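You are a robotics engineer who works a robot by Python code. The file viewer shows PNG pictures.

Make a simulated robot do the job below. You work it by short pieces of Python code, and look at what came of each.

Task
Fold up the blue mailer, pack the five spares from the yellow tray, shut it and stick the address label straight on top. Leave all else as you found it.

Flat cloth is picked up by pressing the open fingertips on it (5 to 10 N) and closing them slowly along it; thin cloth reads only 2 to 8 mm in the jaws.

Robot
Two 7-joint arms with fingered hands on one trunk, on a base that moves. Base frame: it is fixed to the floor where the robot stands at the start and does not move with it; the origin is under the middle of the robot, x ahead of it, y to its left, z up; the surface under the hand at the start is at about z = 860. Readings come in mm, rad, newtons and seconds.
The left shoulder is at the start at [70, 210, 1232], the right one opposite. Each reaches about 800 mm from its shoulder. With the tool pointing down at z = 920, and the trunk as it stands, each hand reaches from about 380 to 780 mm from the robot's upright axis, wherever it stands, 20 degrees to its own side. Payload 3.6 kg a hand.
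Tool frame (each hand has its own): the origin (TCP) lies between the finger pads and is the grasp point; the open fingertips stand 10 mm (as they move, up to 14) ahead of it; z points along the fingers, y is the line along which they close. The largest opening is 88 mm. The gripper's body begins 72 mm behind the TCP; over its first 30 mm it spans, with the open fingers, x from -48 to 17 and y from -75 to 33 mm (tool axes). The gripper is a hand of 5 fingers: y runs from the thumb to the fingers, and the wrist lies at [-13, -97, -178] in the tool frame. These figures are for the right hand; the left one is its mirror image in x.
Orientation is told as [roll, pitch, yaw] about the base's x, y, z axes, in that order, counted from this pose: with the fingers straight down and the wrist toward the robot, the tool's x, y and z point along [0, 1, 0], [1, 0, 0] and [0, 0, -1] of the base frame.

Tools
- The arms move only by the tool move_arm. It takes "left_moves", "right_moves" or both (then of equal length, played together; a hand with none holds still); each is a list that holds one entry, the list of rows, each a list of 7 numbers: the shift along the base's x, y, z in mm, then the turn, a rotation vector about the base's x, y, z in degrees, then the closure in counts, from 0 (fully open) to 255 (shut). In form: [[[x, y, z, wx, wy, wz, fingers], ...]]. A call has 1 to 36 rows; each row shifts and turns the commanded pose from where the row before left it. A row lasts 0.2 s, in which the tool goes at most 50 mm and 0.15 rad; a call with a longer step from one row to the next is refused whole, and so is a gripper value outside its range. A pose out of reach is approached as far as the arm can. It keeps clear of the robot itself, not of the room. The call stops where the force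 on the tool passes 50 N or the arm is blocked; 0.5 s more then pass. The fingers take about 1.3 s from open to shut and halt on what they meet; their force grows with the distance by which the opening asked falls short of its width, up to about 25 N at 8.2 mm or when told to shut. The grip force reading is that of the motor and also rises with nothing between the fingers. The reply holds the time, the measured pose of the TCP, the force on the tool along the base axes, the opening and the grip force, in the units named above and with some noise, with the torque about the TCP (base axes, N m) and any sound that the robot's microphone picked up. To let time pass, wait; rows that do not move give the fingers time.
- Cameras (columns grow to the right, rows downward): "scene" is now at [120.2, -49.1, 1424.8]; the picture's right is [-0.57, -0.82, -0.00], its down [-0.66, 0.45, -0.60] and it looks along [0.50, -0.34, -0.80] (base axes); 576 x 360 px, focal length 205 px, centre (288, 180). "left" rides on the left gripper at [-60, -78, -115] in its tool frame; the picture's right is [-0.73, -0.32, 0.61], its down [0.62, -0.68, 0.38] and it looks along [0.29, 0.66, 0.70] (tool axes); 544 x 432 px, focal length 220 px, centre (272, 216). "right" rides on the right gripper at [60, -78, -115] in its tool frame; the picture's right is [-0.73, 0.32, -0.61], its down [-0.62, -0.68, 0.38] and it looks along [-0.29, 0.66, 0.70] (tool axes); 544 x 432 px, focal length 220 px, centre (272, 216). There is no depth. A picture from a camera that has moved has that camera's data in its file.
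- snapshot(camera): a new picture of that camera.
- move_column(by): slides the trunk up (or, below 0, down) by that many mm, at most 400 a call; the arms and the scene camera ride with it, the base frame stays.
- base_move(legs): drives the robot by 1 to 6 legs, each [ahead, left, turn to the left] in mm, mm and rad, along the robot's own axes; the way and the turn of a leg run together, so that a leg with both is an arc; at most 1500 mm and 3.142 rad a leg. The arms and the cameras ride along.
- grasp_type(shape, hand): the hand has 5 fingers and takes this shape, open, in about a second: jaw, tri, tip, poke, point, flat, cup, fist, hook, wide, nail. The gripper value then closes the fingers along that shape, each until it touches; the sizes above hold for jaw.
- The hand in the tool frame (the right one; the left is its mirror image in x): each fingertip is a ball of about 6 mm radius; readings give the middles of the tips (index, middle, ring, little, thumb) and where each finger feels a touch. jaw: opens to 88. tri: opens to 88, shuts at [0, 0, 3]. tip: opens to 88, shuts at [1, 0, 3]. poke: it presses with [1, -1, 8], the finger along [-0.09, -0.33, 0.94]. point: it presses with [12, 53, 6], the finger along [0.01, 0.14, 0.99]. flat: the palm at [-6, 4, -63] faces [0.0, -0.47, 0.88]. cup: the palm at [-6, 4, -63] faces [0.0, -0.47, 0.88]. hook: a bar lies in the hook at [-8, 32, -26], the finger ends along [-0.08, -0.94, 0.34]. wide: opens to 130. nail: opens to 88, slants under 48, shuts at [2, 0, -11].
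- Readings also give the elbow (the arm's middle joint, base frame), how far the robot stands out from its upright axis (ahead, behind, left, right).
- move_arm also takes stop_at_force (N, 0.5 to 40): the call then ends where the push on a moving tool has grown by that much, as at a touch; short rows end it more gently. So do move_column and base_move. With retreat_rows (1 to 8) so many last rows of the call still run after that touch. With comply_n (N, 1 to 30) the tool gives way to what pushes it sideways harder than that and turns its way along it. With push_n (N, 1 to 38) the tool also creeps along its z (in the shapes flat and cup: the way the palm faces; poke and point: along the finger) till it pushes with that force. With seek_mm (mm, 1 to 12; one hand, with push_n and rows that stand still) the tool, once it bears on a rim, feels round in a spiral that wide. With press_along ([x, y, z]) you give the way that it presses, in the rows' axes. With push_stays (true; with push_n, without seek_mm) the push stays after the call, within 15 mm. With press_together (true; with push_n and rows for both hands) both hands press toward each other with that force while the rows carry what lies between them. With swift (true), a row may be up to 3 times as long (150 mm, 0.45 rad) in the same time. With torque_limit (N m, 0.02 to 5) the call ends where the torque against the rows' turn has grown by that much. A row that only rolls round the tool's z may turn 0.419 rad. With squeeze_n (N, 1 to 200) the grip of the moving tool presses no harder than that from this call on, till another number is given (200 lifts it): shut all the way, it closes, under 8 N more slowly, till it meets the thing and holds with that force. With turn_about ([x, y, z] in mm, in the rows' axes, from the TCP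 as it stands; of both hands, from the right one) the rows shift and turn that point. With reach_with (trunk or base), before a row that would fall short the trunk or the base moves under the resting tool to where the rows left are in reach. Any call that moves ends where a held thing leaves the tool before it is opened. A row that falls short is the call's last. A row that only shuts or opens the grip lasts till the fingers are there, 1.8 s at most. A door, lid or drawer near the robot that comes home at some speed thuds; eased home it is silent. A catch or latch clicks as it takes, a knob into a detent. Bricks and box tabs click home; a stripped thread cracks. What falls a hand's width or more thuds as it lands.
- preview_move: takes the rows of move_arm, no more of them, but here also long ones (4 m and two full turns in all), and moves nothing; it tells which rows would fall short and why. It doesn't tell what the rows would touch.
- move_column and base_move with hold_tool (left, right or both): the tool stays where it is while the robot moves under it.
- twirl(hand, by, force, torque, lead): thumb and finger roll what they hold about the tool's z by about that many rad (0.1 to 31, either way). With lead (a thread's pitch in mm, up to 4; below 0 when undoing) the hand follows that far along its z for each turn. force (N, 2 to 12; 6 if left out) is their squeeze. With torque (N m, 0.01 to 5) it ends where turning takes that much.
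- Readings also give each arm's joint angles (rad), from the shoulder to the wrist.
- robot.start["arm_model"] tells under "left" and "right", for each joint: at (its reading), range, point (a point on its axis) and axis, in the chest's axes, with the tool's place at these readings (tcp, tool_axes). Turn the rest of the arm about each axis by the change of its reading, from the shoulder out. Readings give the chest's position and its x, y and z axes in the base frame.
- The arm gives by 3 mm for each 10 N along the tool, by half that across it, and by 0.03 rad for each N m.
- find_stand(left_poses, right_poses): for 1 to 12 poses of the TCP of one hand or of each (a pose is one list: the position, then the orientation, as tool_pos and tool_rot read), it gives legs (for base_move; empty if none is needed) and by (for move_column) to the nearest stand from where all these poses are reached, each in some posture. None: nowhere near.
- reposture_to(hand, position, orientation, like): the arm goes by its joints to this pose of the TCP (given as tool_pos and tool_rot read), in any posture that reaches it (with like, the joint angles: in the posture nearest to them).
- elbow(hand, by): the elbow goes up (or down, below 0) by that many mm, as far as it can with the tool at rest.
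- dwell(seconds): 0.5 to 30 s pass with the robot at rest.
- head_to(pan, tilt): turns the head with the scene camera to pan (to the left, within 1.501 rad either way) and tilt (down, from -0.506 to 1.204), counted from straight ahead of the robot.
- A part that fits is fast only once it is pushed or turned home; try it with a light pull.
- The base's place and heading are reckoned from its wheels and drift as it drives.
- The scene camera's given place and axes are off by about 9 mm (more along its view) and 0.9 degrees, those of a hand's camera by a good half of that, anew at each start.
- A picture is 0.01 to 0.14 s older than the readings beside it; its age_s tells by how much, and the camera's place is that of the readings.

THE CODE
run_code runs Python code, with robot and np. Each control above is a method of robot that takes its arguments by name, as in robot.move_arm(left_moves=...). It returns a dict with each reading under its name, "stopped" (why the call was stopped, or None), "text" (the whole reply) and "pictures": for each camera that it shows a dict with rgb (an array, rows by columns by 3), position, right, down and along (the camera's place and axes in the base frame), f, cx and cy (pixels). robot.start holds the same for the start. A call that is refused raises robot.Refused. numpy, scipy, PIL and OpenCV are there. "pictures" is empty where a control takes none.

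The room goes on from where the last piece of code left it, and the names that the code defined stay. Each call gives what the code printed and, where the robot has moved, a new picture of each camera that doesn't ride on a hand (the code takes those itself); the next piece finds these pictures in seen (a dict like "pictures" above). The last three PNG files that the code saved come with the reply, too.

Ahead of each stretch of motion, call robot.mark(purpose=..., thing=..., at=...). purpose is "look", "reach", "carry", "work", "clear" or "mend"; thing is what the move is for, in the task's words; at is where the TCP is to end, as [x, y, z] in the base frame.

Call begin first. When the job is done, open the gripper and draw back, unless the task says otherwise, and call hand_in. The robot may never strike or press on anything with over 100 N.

Request:
begin()

```text
The code runs in /workdir/runs/start0.
time_s: 0.0
left_tool_pos: [566.4, -50.8, 1144.2]
left_tool_rot: [0.0, 0.002, -0.002]
left_contact_force: [-0.9, -0.3, 0.2]
left_wrist_torque: [0.03, 0.01, 0.03]
left_finger_gap: 87.6
left_grasp_force: 0.1
left_shape: jaw
left_fingertips: [[-5.1, 48.5, 1.8], [8.4, 50.5, 3.1], [23.2, 49.3, -1.1], [35.7, 47.9, -15.9], [0.2, -49.7, 1.1]]
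left_joint angles: [1.857, 0.187, -1.648, 1.506, 1.222, -1.412, 1.363]
left_elbow: [364.2, 239.1, 1320.0]
right_tool_pos: [323.6, -468.5, 1145.2]
right_tool_rot: [0.002, 0.001, 0.001]
right_contact_force: [0.7, -0.2, -0.3]
right_wrist_torque: [0.02, -0.01, 0.01]
right_finger_gap: 87.7
right_grasp_force: 0.0
right_shape: jaw
right_fingertips: [[5.7, 48.7, 2.1], [-9.4, 50.1, 2.3], [-23.4, 50.5, -0.7], [-35.8, 47.0, -15.9], [-0.4, -49.5, 0.9]]
right_joint angles: [-1.14, 1.101, 1.637, 2.203, 1.574, -1.412, 0.166]
right_elbow: [-31.5, -499.0, 1189.0]
trunk travel left (down, up): [-768.0, 172.0]
robot x, y, heading: [2.3, -3.1, 0.001]
stands out: [631.0, 267.0, 296.0, 558.0]
chest position: [2.5, -2.2, 1231.8]
chest axes: [[1.0, 0.0, -0.002], [0.0, 1.0, 0.0017], [0.002, -0.0017, 1.0]]
head pan, tilt: [-0.606, 0.922]
at 0 s; pictures: scene
```

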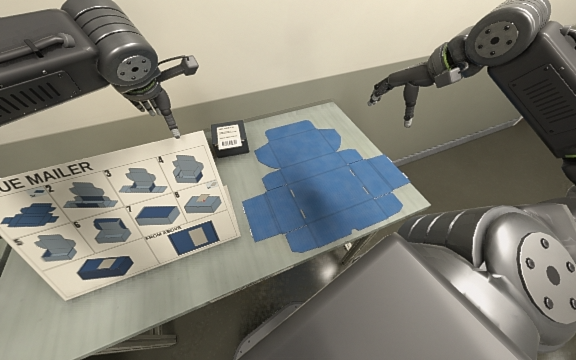

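```python
from PIL import Image
import cv2, json
print(robot.start.keys())
print(robot.start['arm_model'])
def snap(cam):
    r=robot.snapshot(camera=cam)
    return r['pictures'][cam]
def save(p,name,scale=2,crop=None):
    im=p['rgb'] if isinstance(p,dict) else p
    im=np.asarray(im).astype(np.uint8)
    if crop is not None:
        x0,y0,x1,y1=crop; im=im[y0:y1,x0:x1]
    im=cv2.resize(im,None,fx=scale,fy=scale,interpolation=cv2.INTER_CUBIC)
    Image.fromarray(im).save(name)
S=snap('scene');L=snap('left');R=snap('right')
for p in (S,L,R): print({k:v for k,v in p.items() if k!='rgb'})
save(S,'s.png',3);save(L,'l.png',2);save(R,'r.png',2)
```

```text
dict_keys(['stopped', 'text', 'time_s', 'left_tool_pos', 'left_tool_rot', 'left_contact_force', 'left_wrist_torque', 'left_finger_gap', 'left_grasp_force', 'left_shape', 'left_fingertips', 'left_joint angles', 'left_elbow', 'right_tool_pos', 'right_tool_rot', 'right_contact_force', 'right_wrist_torque', 'right_finger_gap', 'right_grasp_force', 'right_shape', 'right_fingertips', 'right_joint angles', 'right_elbow', 'trunk travel left (down, up)', 'robot x, y, heading', 'stands out', 'chest position', 'chest axes', 'head pan, tilt', 'pictures', 'arm_model'])
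{'left': {'at': [1.85616, 0.18605, -1.64759, 1.50692, 1.22156, -1.41127, 1.36397], 'range': [[-1.15192, 2.96706], [-0.40143, 2.56563], [-2.56563, 2.56563], [0.03491, 2.51327], [-2.86234, 2.86234], [-1.41372, 1.41372], [-3.00197, 3.00197]], 'point': [[67.6, 144.5, 0.0], [67.6, 212.4, -0.1], [154.3, 229.5, 25.5], [362.5, 240.8, 84.7], [413.6, 158.0, 92.6], [464.7, -33.3, 92.3], [497.9, -33.4, 48.4]], 'axis': [[0.0, -1.0, 0.0017], [-0.2834, 0.0017, 0.959], [-0.9424, -0.1855, -0.2782], [0.269, 0.0737, -0.9603], [-0.2583, 0.9661, 0.0018], [-0.7798, -0.2074, -0.5907], [-0.6041, 0.0013, 0.7969]], 'slides': [False, False, False, False, False, False, False], 'tcp': [562.1, -46.3, -85.2], 'tool_axes': [[-0.0008, 1.0, -0.0023], [1.0, 0.0008, 0.0028], [0.0028, -0.0023, -1.0]]}, 'right': {'at': [-1.139, 1.10183, 1.63747, 2.20243, 1.57499, -1.41249, 0.16511], 'range': [[-1.15192, 2.96706], [-0.40143, 2.56563], [-2.56563, 2.56563], [0.03491, 2.51327], [-2.86234, 2.86234], [-1.41372, 1.41372], [-3.00197, 3.00197]], 'point': [[67.6, -140.2, 0.5], [67.6, -208.2, 0.6], [29.8, -290.3, -16.7], [-35.5, -495.0, -44.5], [49.4, -508.5, 1.7], [222.0, -476.1, 93.3], [255.2, -476.2, 49.4]], 'axis': [[0.0, -1.0, 0.0017], [-0.4203, 0.0016, 0.9074], [-0.4102, -0.8923, -0.1884], [-0.4732, 0.0316, 0.8804], [0.8714, 0.1635, 0.4625], [0.1313, -0.9862, 0.1013], [0.6041, -0.0014, -0.7969]], 'slides': [False, False, False, False, False, False, False], 'tcp': [319.4, -463.8, -84.3], 'tool_axes': [[-0.0004, 1.0, -0.002], [1.0, 0.0004, 0.0029], [0.0029, -0.002, -1.0]]}}
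{'position': array([ 120.2,  -49.1, 1424.8]), 'right': array([-5.689e-01, -8.224e-01, -3.000e-04]), 'down': array([-0.6562,  0.4542, -0.6026]), 'along': array([ 0.4957, -0.3426, -0.7981]), 'f': 204.6, 'cx': 288.0, 'cy': 180.0, 'age_s': 0.046}
{'position': array([ 489.3, -110.8, 1258.7]), 'right': array([-0.3227, -0.7251, -0.6084]), 'down': array([-0.6816,  0.624 , -0.3822]), 'along': array([ 0.6568,  0.2913, -0.6956]), 'f': 219.9, 'cx': 272.0, 'cy': 216.0, 'age_s': 0.028}
{'position': array([ 246.6, -409.2, 1260.1]), 'right': array([ 0.324 , -0.7263,  0.6061]), 'down': array([-0.6813, -0.6236, -0.3831]), 'along': array([ 0.6564, -0.2889, -0.6969]), 'f': 219.9, 'cx': 272.0, 'cy': 216.0, 'age_s': 0.026}
at 0 s; pictures: s.png, l.png, r.png
```

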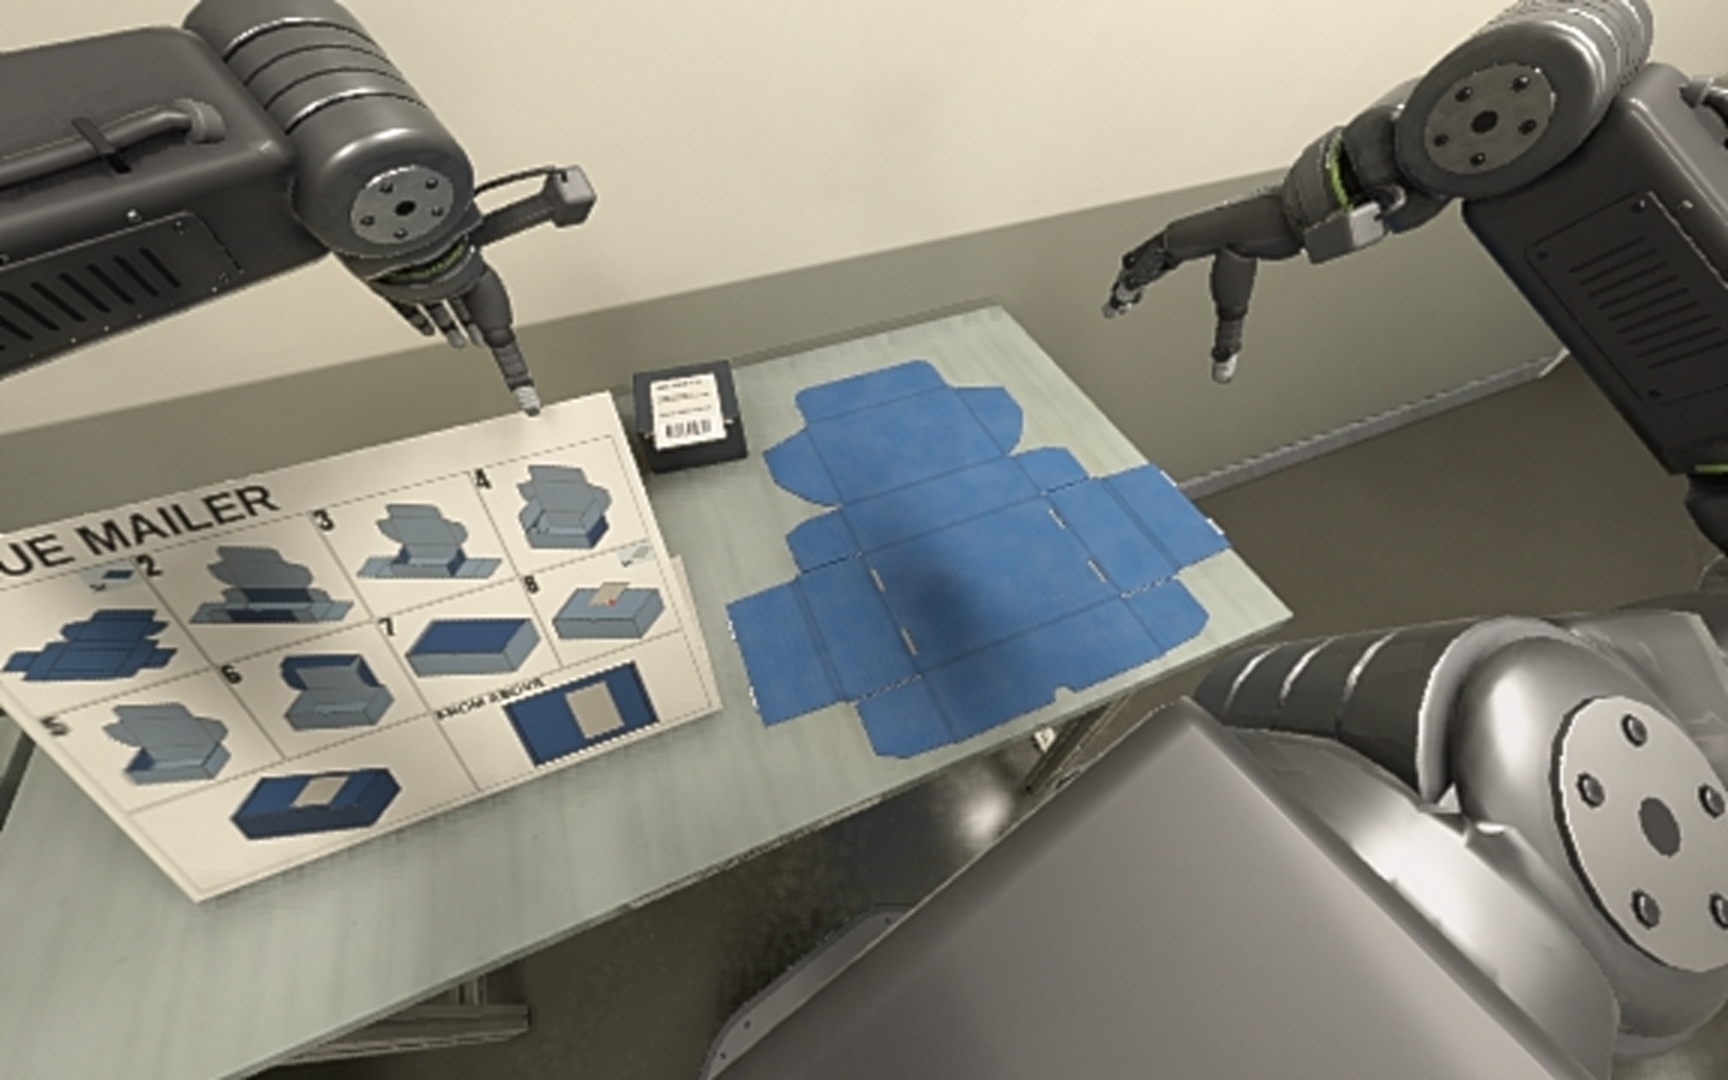

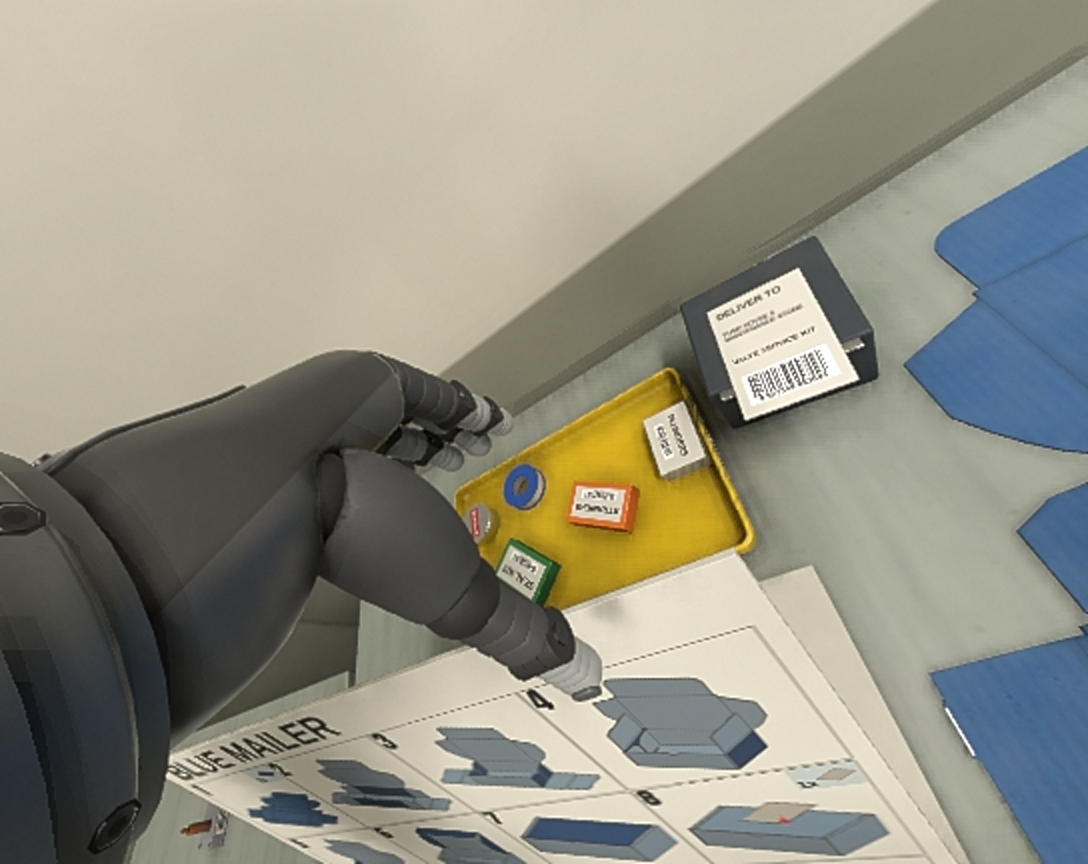

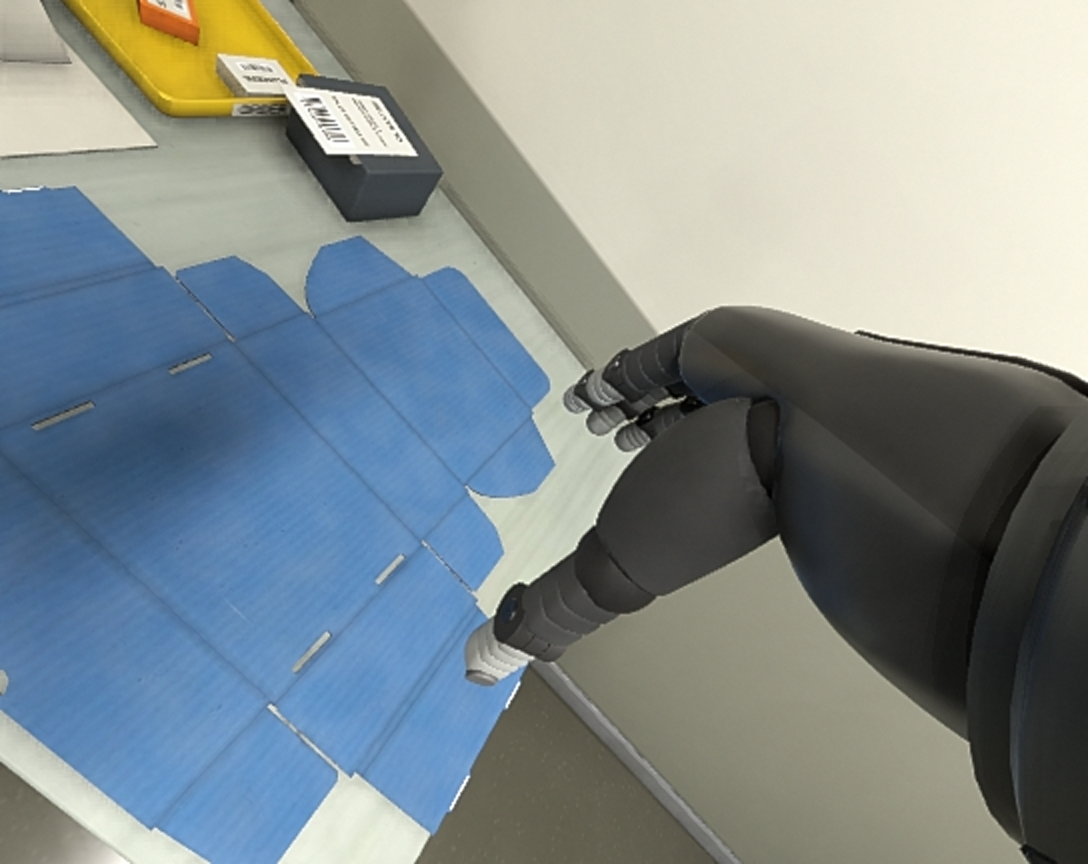

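```python
def snapavg(cam,n=6):
    ps=[snap(cam) for i in range(n)]
    p=dict(ps[0]); p['rgb']=np.mean([q['rgb'].astype(float) for q in ps],axis=0)
    return p
def proj(p,X):
    X=np.asarray(X,float); d=X-p['position']
    z=d@p['along']
    return np.stack([p['cx']+p['f']*(d@p['right'])/z, p['cy']+p['f']*(d@p['down'])/z],-1)
def ray(p,u,v):
    d=p['along']+p['right']*(u-p['cx'])/p['f']+p['down']*(v-p['cy'])/p['f']
    return d/np.linalg.norm(d)
def onz(p,u,v,z=860):
    d=ray(p,u,v); t=(z-p['position'][2])/d[2]; return p['position']+t*d
def tri(obs):
    A=np.zeros((3,3));b=np.zeros(3)
    for p,u,v in obs:
        d=ray(p,u,v);M=np.eye(3)-np.outer(d,d);A+=M;b+=M@p['position']
    X=np.linalg.solve(A,b)
    return X,[float(np.linalg.norm(np.cross(X-p['position'],ray(p,u,v)))) for p,u,v in obs]
def ortho(p,name,xr=(150,850),yr=(-700,100),z=860,s=1.5,grid=50):
    # top view: up=+x, left=+y
    H=int((xr[1]-xr[0])*s);W=int((yr[1]-yr[0])*s)
    xs=xr[1]-np.arange(H)/s; ys=yr[1]-np.arange(W)/s
    X=np.stack(list(np.meshgrid(xs,ys,indexing='ij'))+[np.full((H,W),z)],-1)
    uv=proj(p,X).astype(np.float32)
    uv[((X-p['position'])@p['along'])<1]=-10
    im=cv2.remap(np.clip(p['rgb'],0,255).astype(np.uint8),uv[...,0]-0.5,uv[...,1]-0.5,cv2.INTER_CUBIC)
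    im=np.ascontiguousarray(im)
    if grid:
        ov=im.copy()
        for x in range(int(np.ceil(xr[0]/grid)*grid),int(xr[1]),grid):
            r=int(round((xr[1]-x)*s)); cv2.line(ov,(0,r),(W,r),(255,255,0),1); cv2.putText(im,str(x),(2,r-2),0,0.45,(255,0,0),1);cv2.putText(ov,str(x),(2,r-2),0,0.45,(255,0,0),1)
        for y in range(int(np.ceil(yr[0]/grid)*grid),int(yr[1]),grid):
            c=int(round((yr[1]-y)*s)); cv2.line(ov,(c,0),(c,H),(255,255,0),1); cv2.putText(im,str(y),(c+2,12),0,0.45,(255,0,0),1);cv2.putText(ov,str(y),(c+2,12),0,0.45,(255,0,0),1)
        im=cv2.addWeighted(ov,0.3,im,0.7,0)
    if name: Image.fromarray(im).save(name)
    return im
S0=snapavg('scene',8);L0=snapavg('left');R0=snapavg('right')
ortho(S0,'a.png');ortho(R0,'b.png')
# card rectify
src=np.float32([[-130,565],[610,391],[722,708],[196,902]])/3
M=cv2.getPerspectiveTransform(np.float32([[0,0],[1500,0],[1500,1050],[0,1050]]),src)
im=cv2.warpPerspective(S0['rgb'].astype(np.uint8),M,(1500,1050),flags=cv2.INTER_LANCZOS4|cv2.WARP_INVERSE_MAP)
Image.fromarray(im).save('c.png')
```

```text
at 0 s; pictures: a.png, b.png, c.png
```

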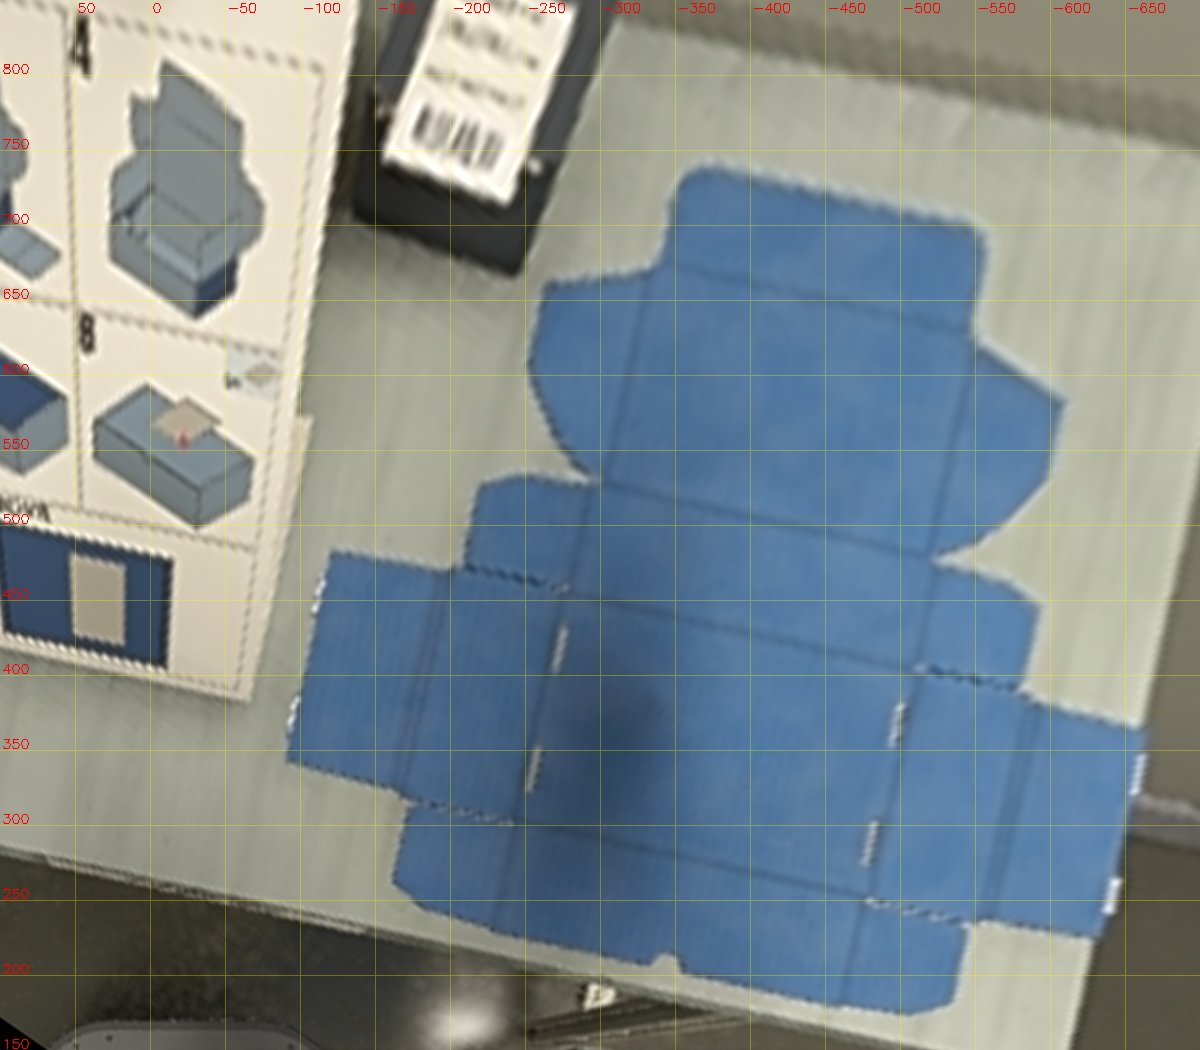

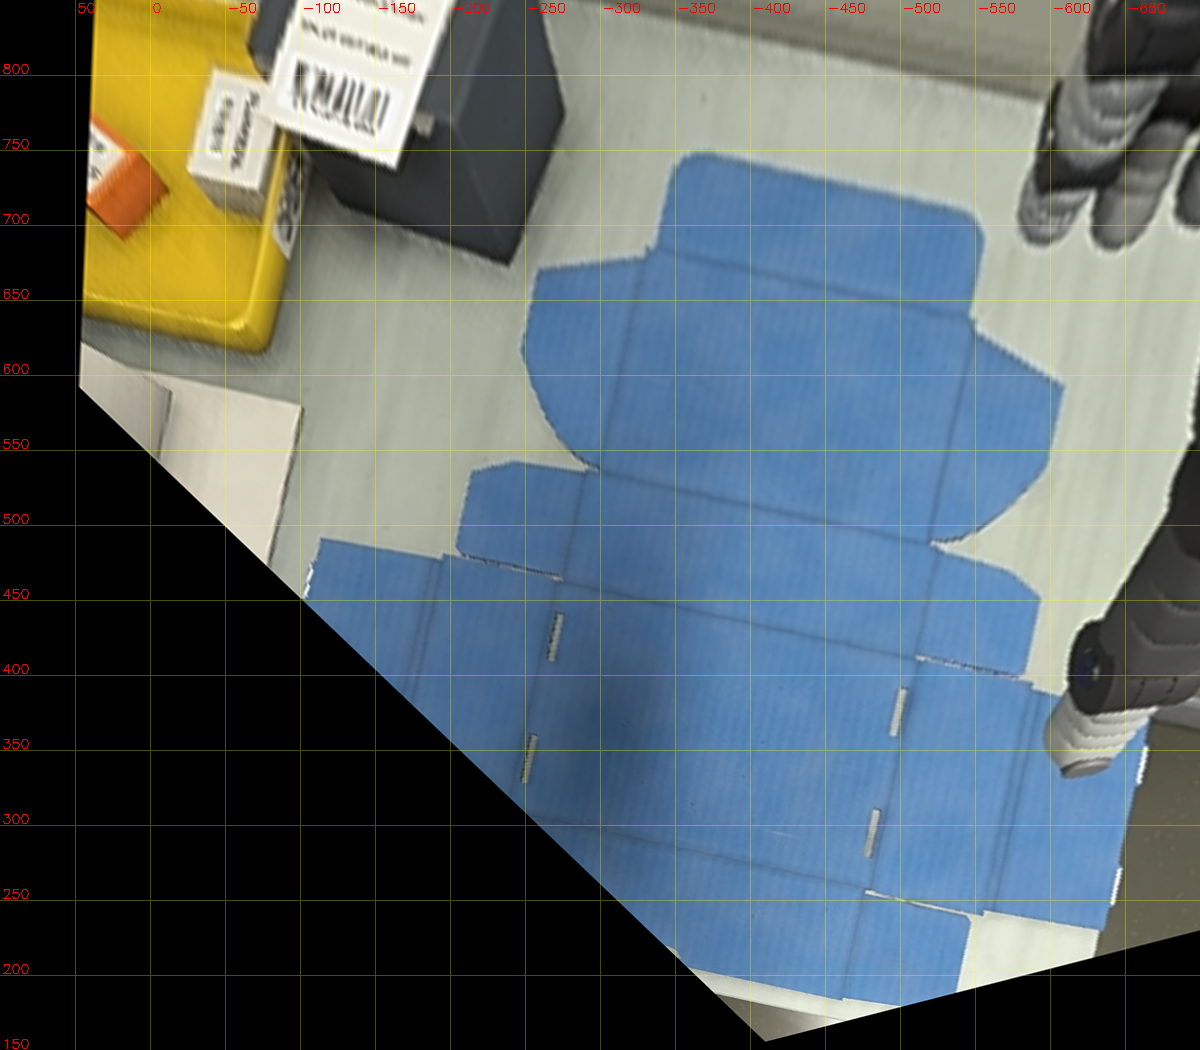

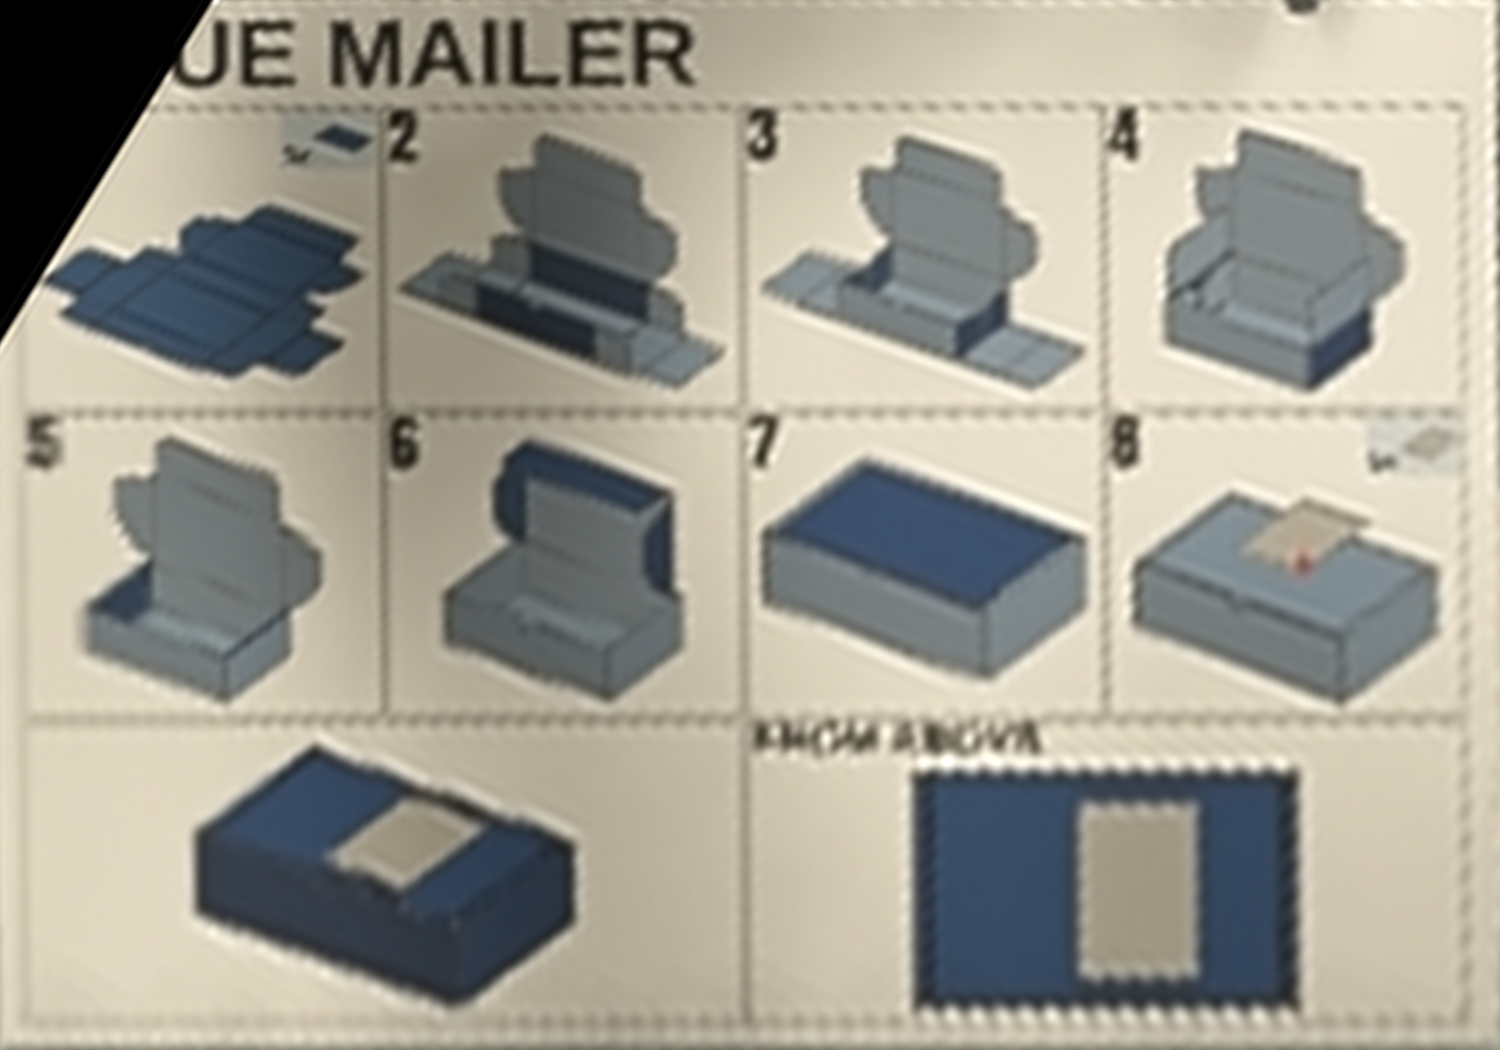

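```python
save(R0,'a.png',4,(0,70,300,432))
save(L0,'b.png',5,(310,60,544,432))
save(S0,'c.png',8,(200,95,440,260))
```

```text
at 0 s; pictures: a.png, b.png, c.png
```

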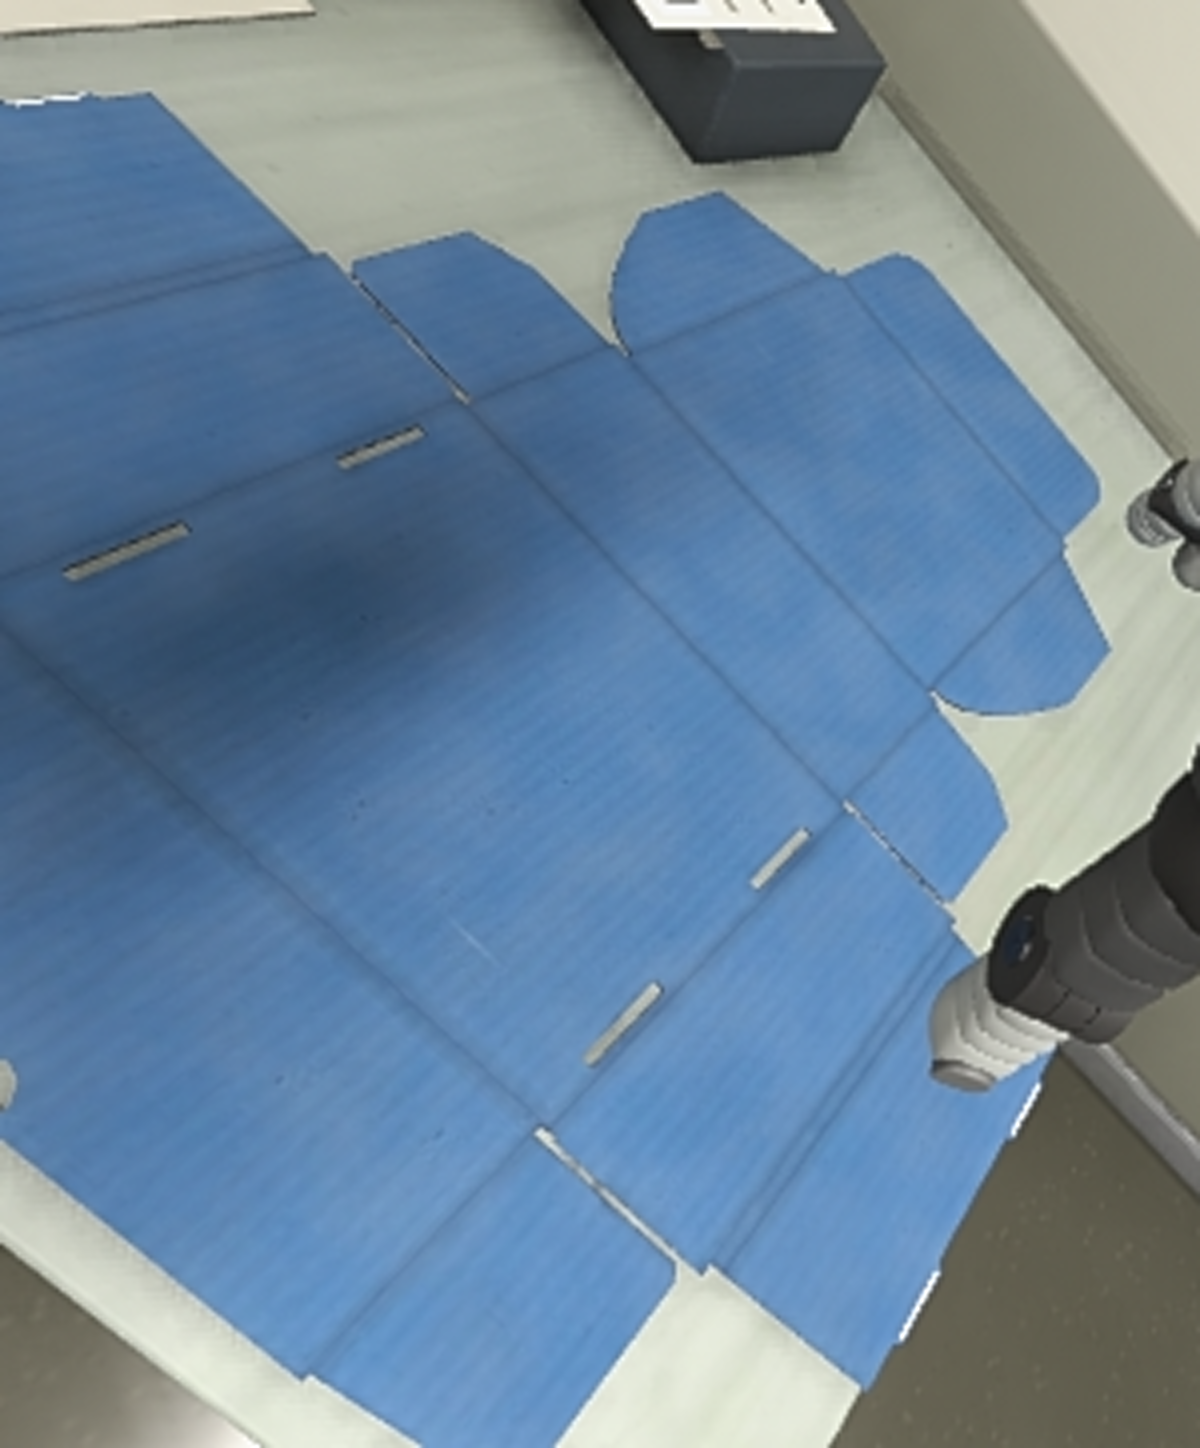

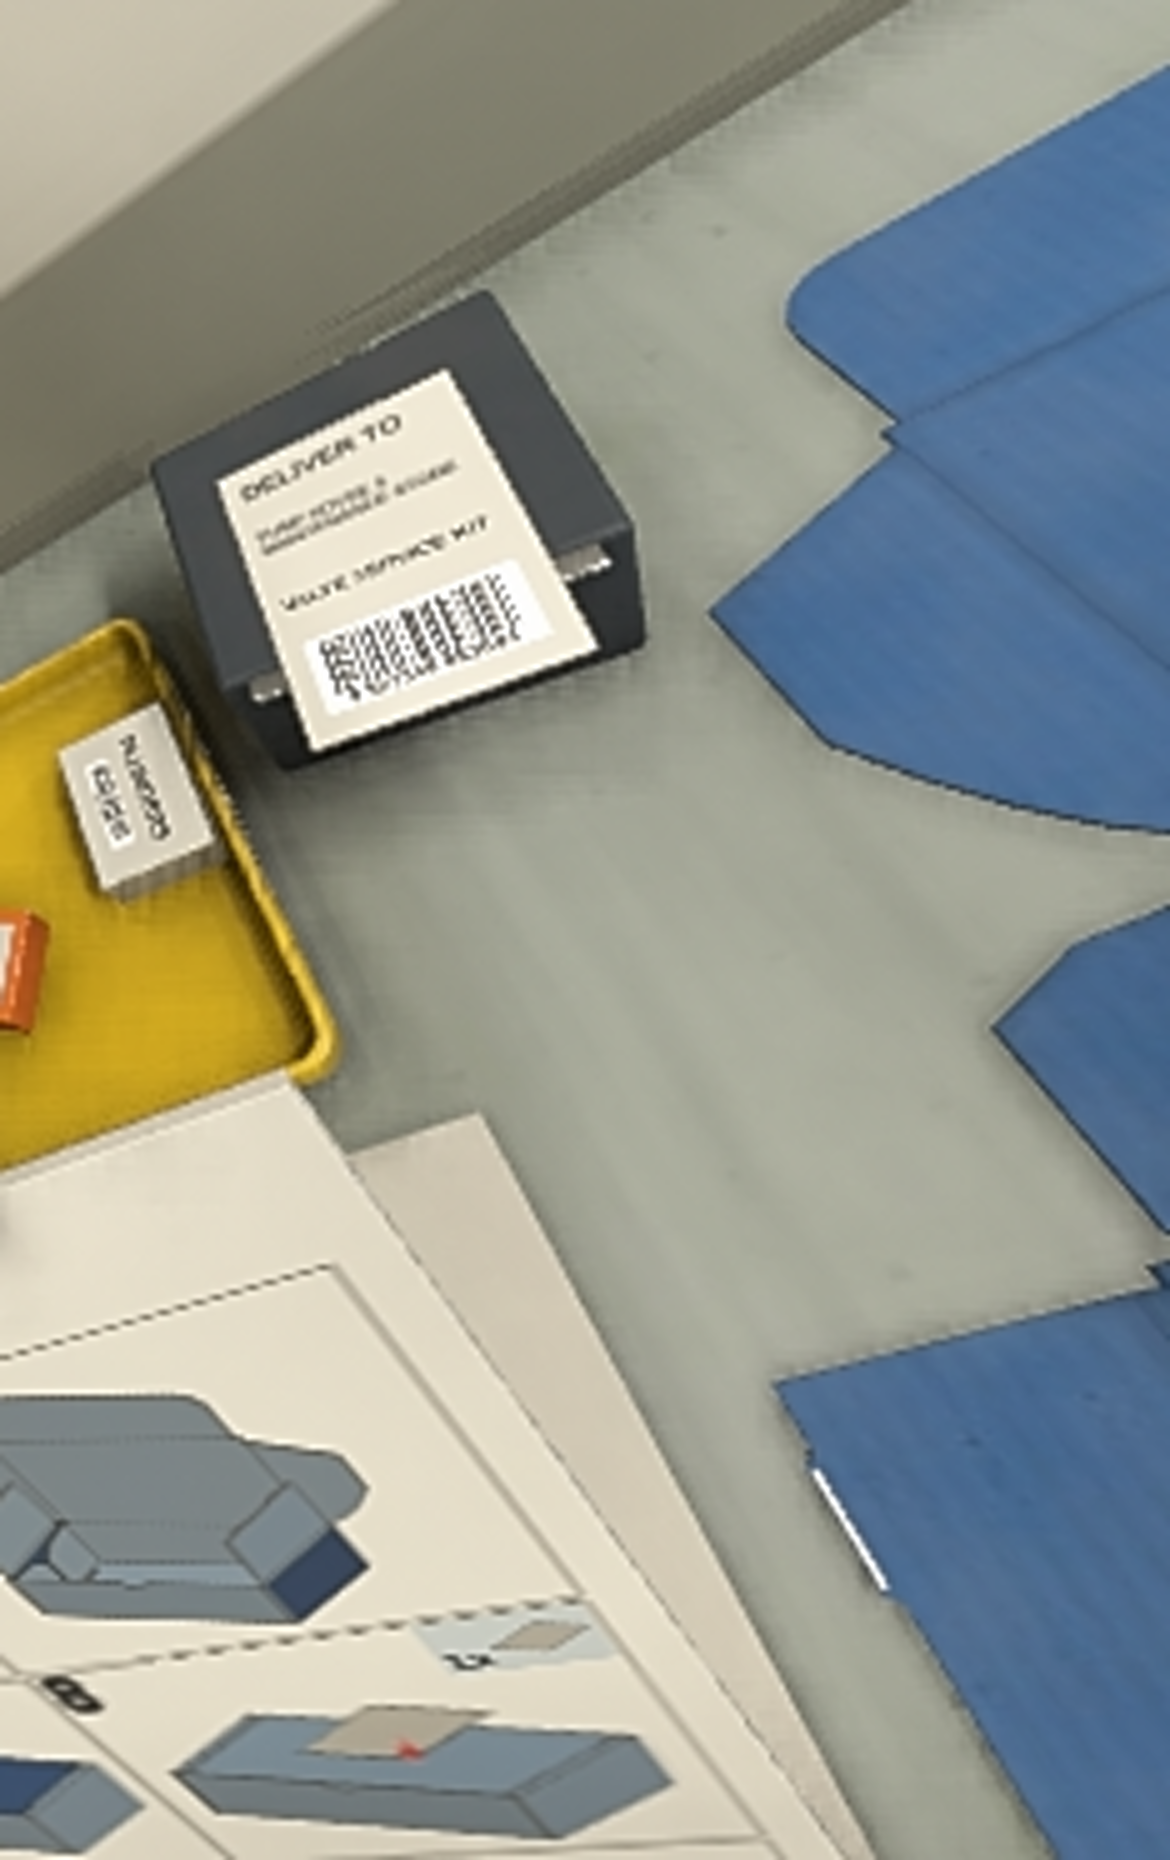

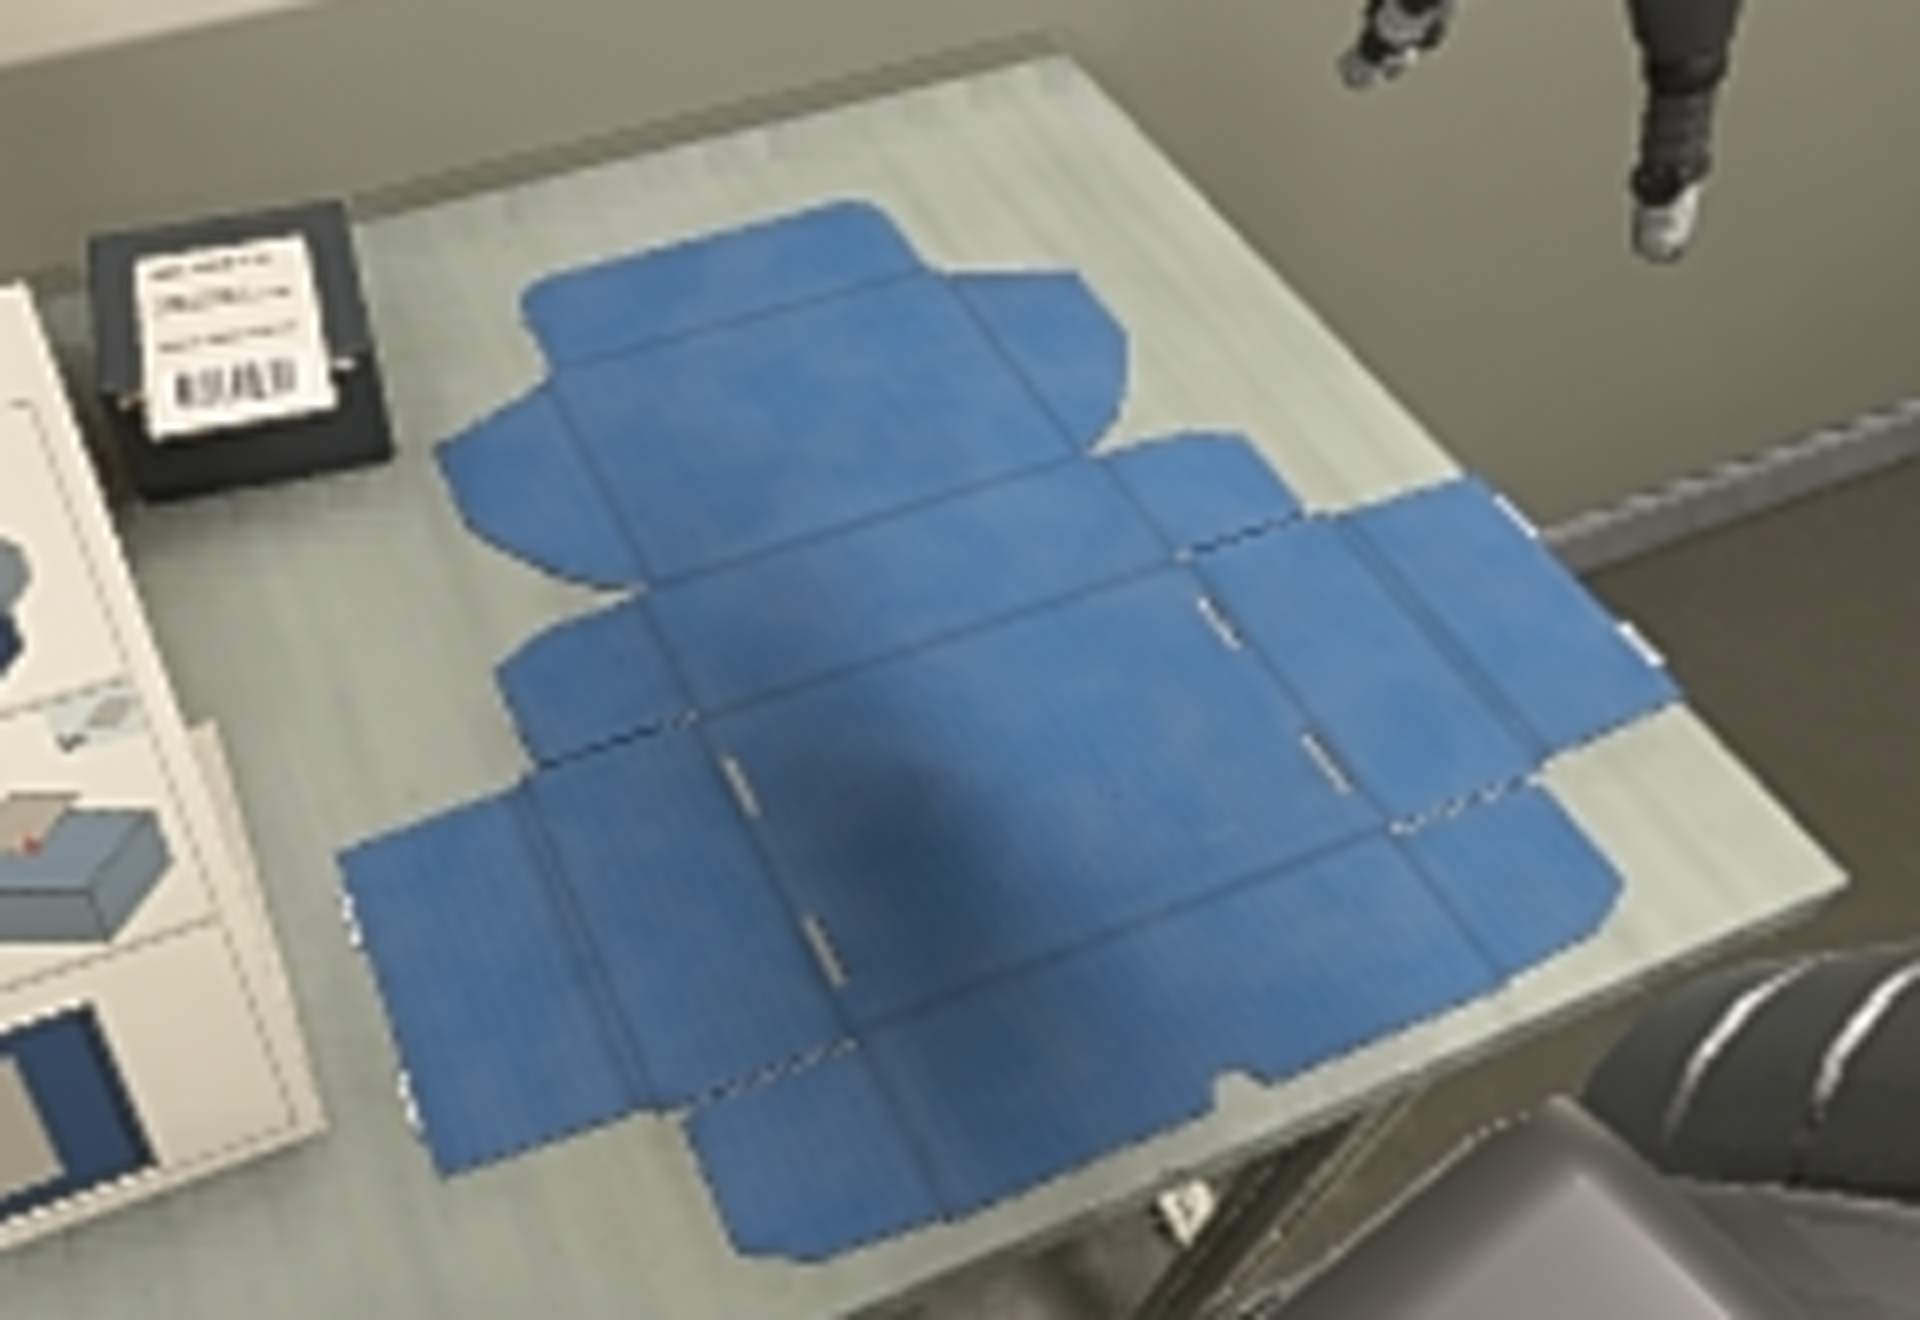

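```python
cor={'bBL':((468,402),(697,715)),'bBR':((845,802),(1180,557)),'bFR':((540,1128),(1392,829)),
'innerL':((150,93),(337,855)),'earBL':((468,232),(497,668)),'wingL':((720,192),(436,447)),'wingR':((1110,650),(1078,271)),
'earBR':((1007,825),(1245,433)),'innerR':((866,1390),(1684,698)),'frontR':((305,1380),(1503,977)),'lhL':((628,355),(648,588)),'lhR':((932,691),(1087,455)),'lfR':((1062,545),(925,270))}
PP=[]
for k,(a,b) in cor.items():
    X,e=tri([(R0,a[0]/4,a[1]/4+70),(S0,b[0]/8+200,b[1]/8+95)])
    PP.append(X);print(k,X.round(1),np.round(e,1), onz(R0,a[0]/4,a[1]/4+70,862).round(1))
PP=np.array(PP)
A=np.c_[PP[:,:2],np.ones(len(PP))];c=np.linalg.lstsq(A,PP[:,2],rcond=None)[0];print(c,(PP[:,2]-A@c).round(1))
import time
```

```text
bBL [ 458.  -276.8  865.1] [3.2 3.2] [ 463.4 -275.1  862. ]
bBR [ 408.1 -510.3  861.7] [3.6 3.6] [ 411.8 -510.   862. ]
bFR [ 254.  -478.4  857.3] [3. 3.] [ 256.7 -476.6  862. ]
innerL [ 483.  -120.2  866.4] [3.9 3.9] [ 490.2 -115.3  862. ]
earBL [ 525.5 -219.3  868.2] [3.2 3.2] [ 533.9 -215.4  862. ]
wingL [ 656.2 -262.8  869. ] [2.7 2.7] [ 667.5 -259.7  862. ]
wingR [ 576.3 -600.7  872.8] [3.6 3.6] [ 590.3 -607.5  862. ]
earBR [ 445.  -589.3  866.3] [3.2 3.2] [ 450.8 -591.6  862. ]
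innerR [ 227.8 -642.8  847.7] [2. 2.] [ 230.1 -633.6  862. ]
frontR [ 182.7 -462.1  857.7] [0.8 0.8] [ 184.1 -461.2  862. ]
lhL [ 530.3 -299.9  863.4] [3.7 3.7] [ 535.9 -298.9  862. ]
lhR [ 480.  -518.1  865.6] [5. 5.] [ 488.  -519.6  862. ]
lfR [ 632.4 -546.2  859.5] [2.1 2.1] [ 632.8 -546.   862. ]
[2.89159337e-02 7.44725576e-03 8.53269564e+02] [ 0.7  0.4  0.2  0.1  1.4 -1.3  7.3  4.5 -7.3  2.6 -3.   2.3 -8. ]
at 0 s; pictures: none, as the robot has not moved
```

```python
from scipy.spatial.transform import Rotation as Rot
TH=np.radians(-12.3)
RB=Rot.from_euler('z',TH).as_matrix()
OB=np.array([358,-375.,860])
def toB(X): return (np.asarray(X,float)-OB)@RB
def frB(X): return np.asarray(X,float)@RB.T+OB
def show(n,obs):
    X,e=tri(obs);print(n,X.round(0),toB(X).round(0),np.round(e,1))
s3=lambda u,v:(S0,u/3,v/3); l2=lambda u,v:(L0,u/2,v/2); r2=lambda u,v:(R0,u/2,v/2)
show('card top right',[s3(610,391),l2(734,549)])
show('label FL',[s3(656,449),l2(744,420),r2(284,86)])
show('label FR',[s3(726,438),l2(859,380),r2(327,154)])
show('label BR',[s3(713,374),l2(799,268),r2(417,156)])
show('label BL',[s3(651,381),l2(707,312),r2(378,96)])
show('disp FR bottom',[s3(748,457),l2(878,377),r2(347,221)])
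show('card base back right',[s3(681,555),l2(812,565),r2(157,146)])
show('white box',[l2(676,435),r2(255,73)])
for n,o in dict(cardFR=s3(722,708),cardFL=s3(196,902),tabFR=s3(1293,614),tabBR=s3(1001,307),tabF=s3(230,1076)).items():
    X=onz(*o,860);print(n,X.round(0),toB(X).round(0))
for n,o in dict(white=l2(676,437),orange=l2(603,503),green=l2(527,570),tape=l2(522,486),tin=l2(479,523),trayBR=l2(672,368),trayFR=l2(752,548),trayBL=l2(455,494)).items():
    X=onz(*o,882);print(n,X.round(0),toB(X).round(0))
print(toB([0,0,0]))
save(L0,'a.png',7,(215,170,390,315))
```

```text
card top right [ 530.  -97. 1127.] [109. 308. 267.] [4.1 4.1]
label FL [ 670. -136.  934.] [254. 300.  74.] [5.6 7.1 6.5]
label FR [ 642. -209.  932.] [242. 223.  72.] [6.7 6.9 4.9]
label BR [ 752. -248.  933.] [358. 208.  73.] [5.3 6.7 4.1]
label BL [ 774. -176.  940.] [364. 283.  80.] [5.6 7.4 3.5]
disp FR bottom [ 668. -239.  861.] [274. 199.   1.] [6.7 6.8 3.5]
card base back right [ 573. -104.  863.] [153. 311.   3.] [6.2 5.7 2.4]
white box [722. -78. 888.] [293. 368.  28.] [0.5 0.5]
cardFR [383. -66. 860.] [-42. 308.   0.]
cardFL [477. 353. 860.] [-39. 736.   0.]
tabFR [ 133. -609.  860.] [-171. -276.    0.]
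tabBR [ 733. -742.  860.] [ 445. -279.    0.]
tabF [338. 336. 860.] [-171.  691.    0.]
white [725. -76. 882.] [295. 370.  22.]
orange [715.  22. 882.] [265. 464.  22.]
green [706. 134. 882.] [231. 572.  22.]
tape [801. 103. 882.] [331. 561.  22.]
tin [799. 179. 882.] [313. 636.  22.]
trayBR [ 795. -116.  882.] [371. 346.  22.]
trayFR [602. -72. 882.] [174. 348.  22.]
trayBL [866. 206. 882.] [372. 675.  22.]
[-429.6687105   290.12721213 -860.        ]
at 0 s; pictures: a.png
```

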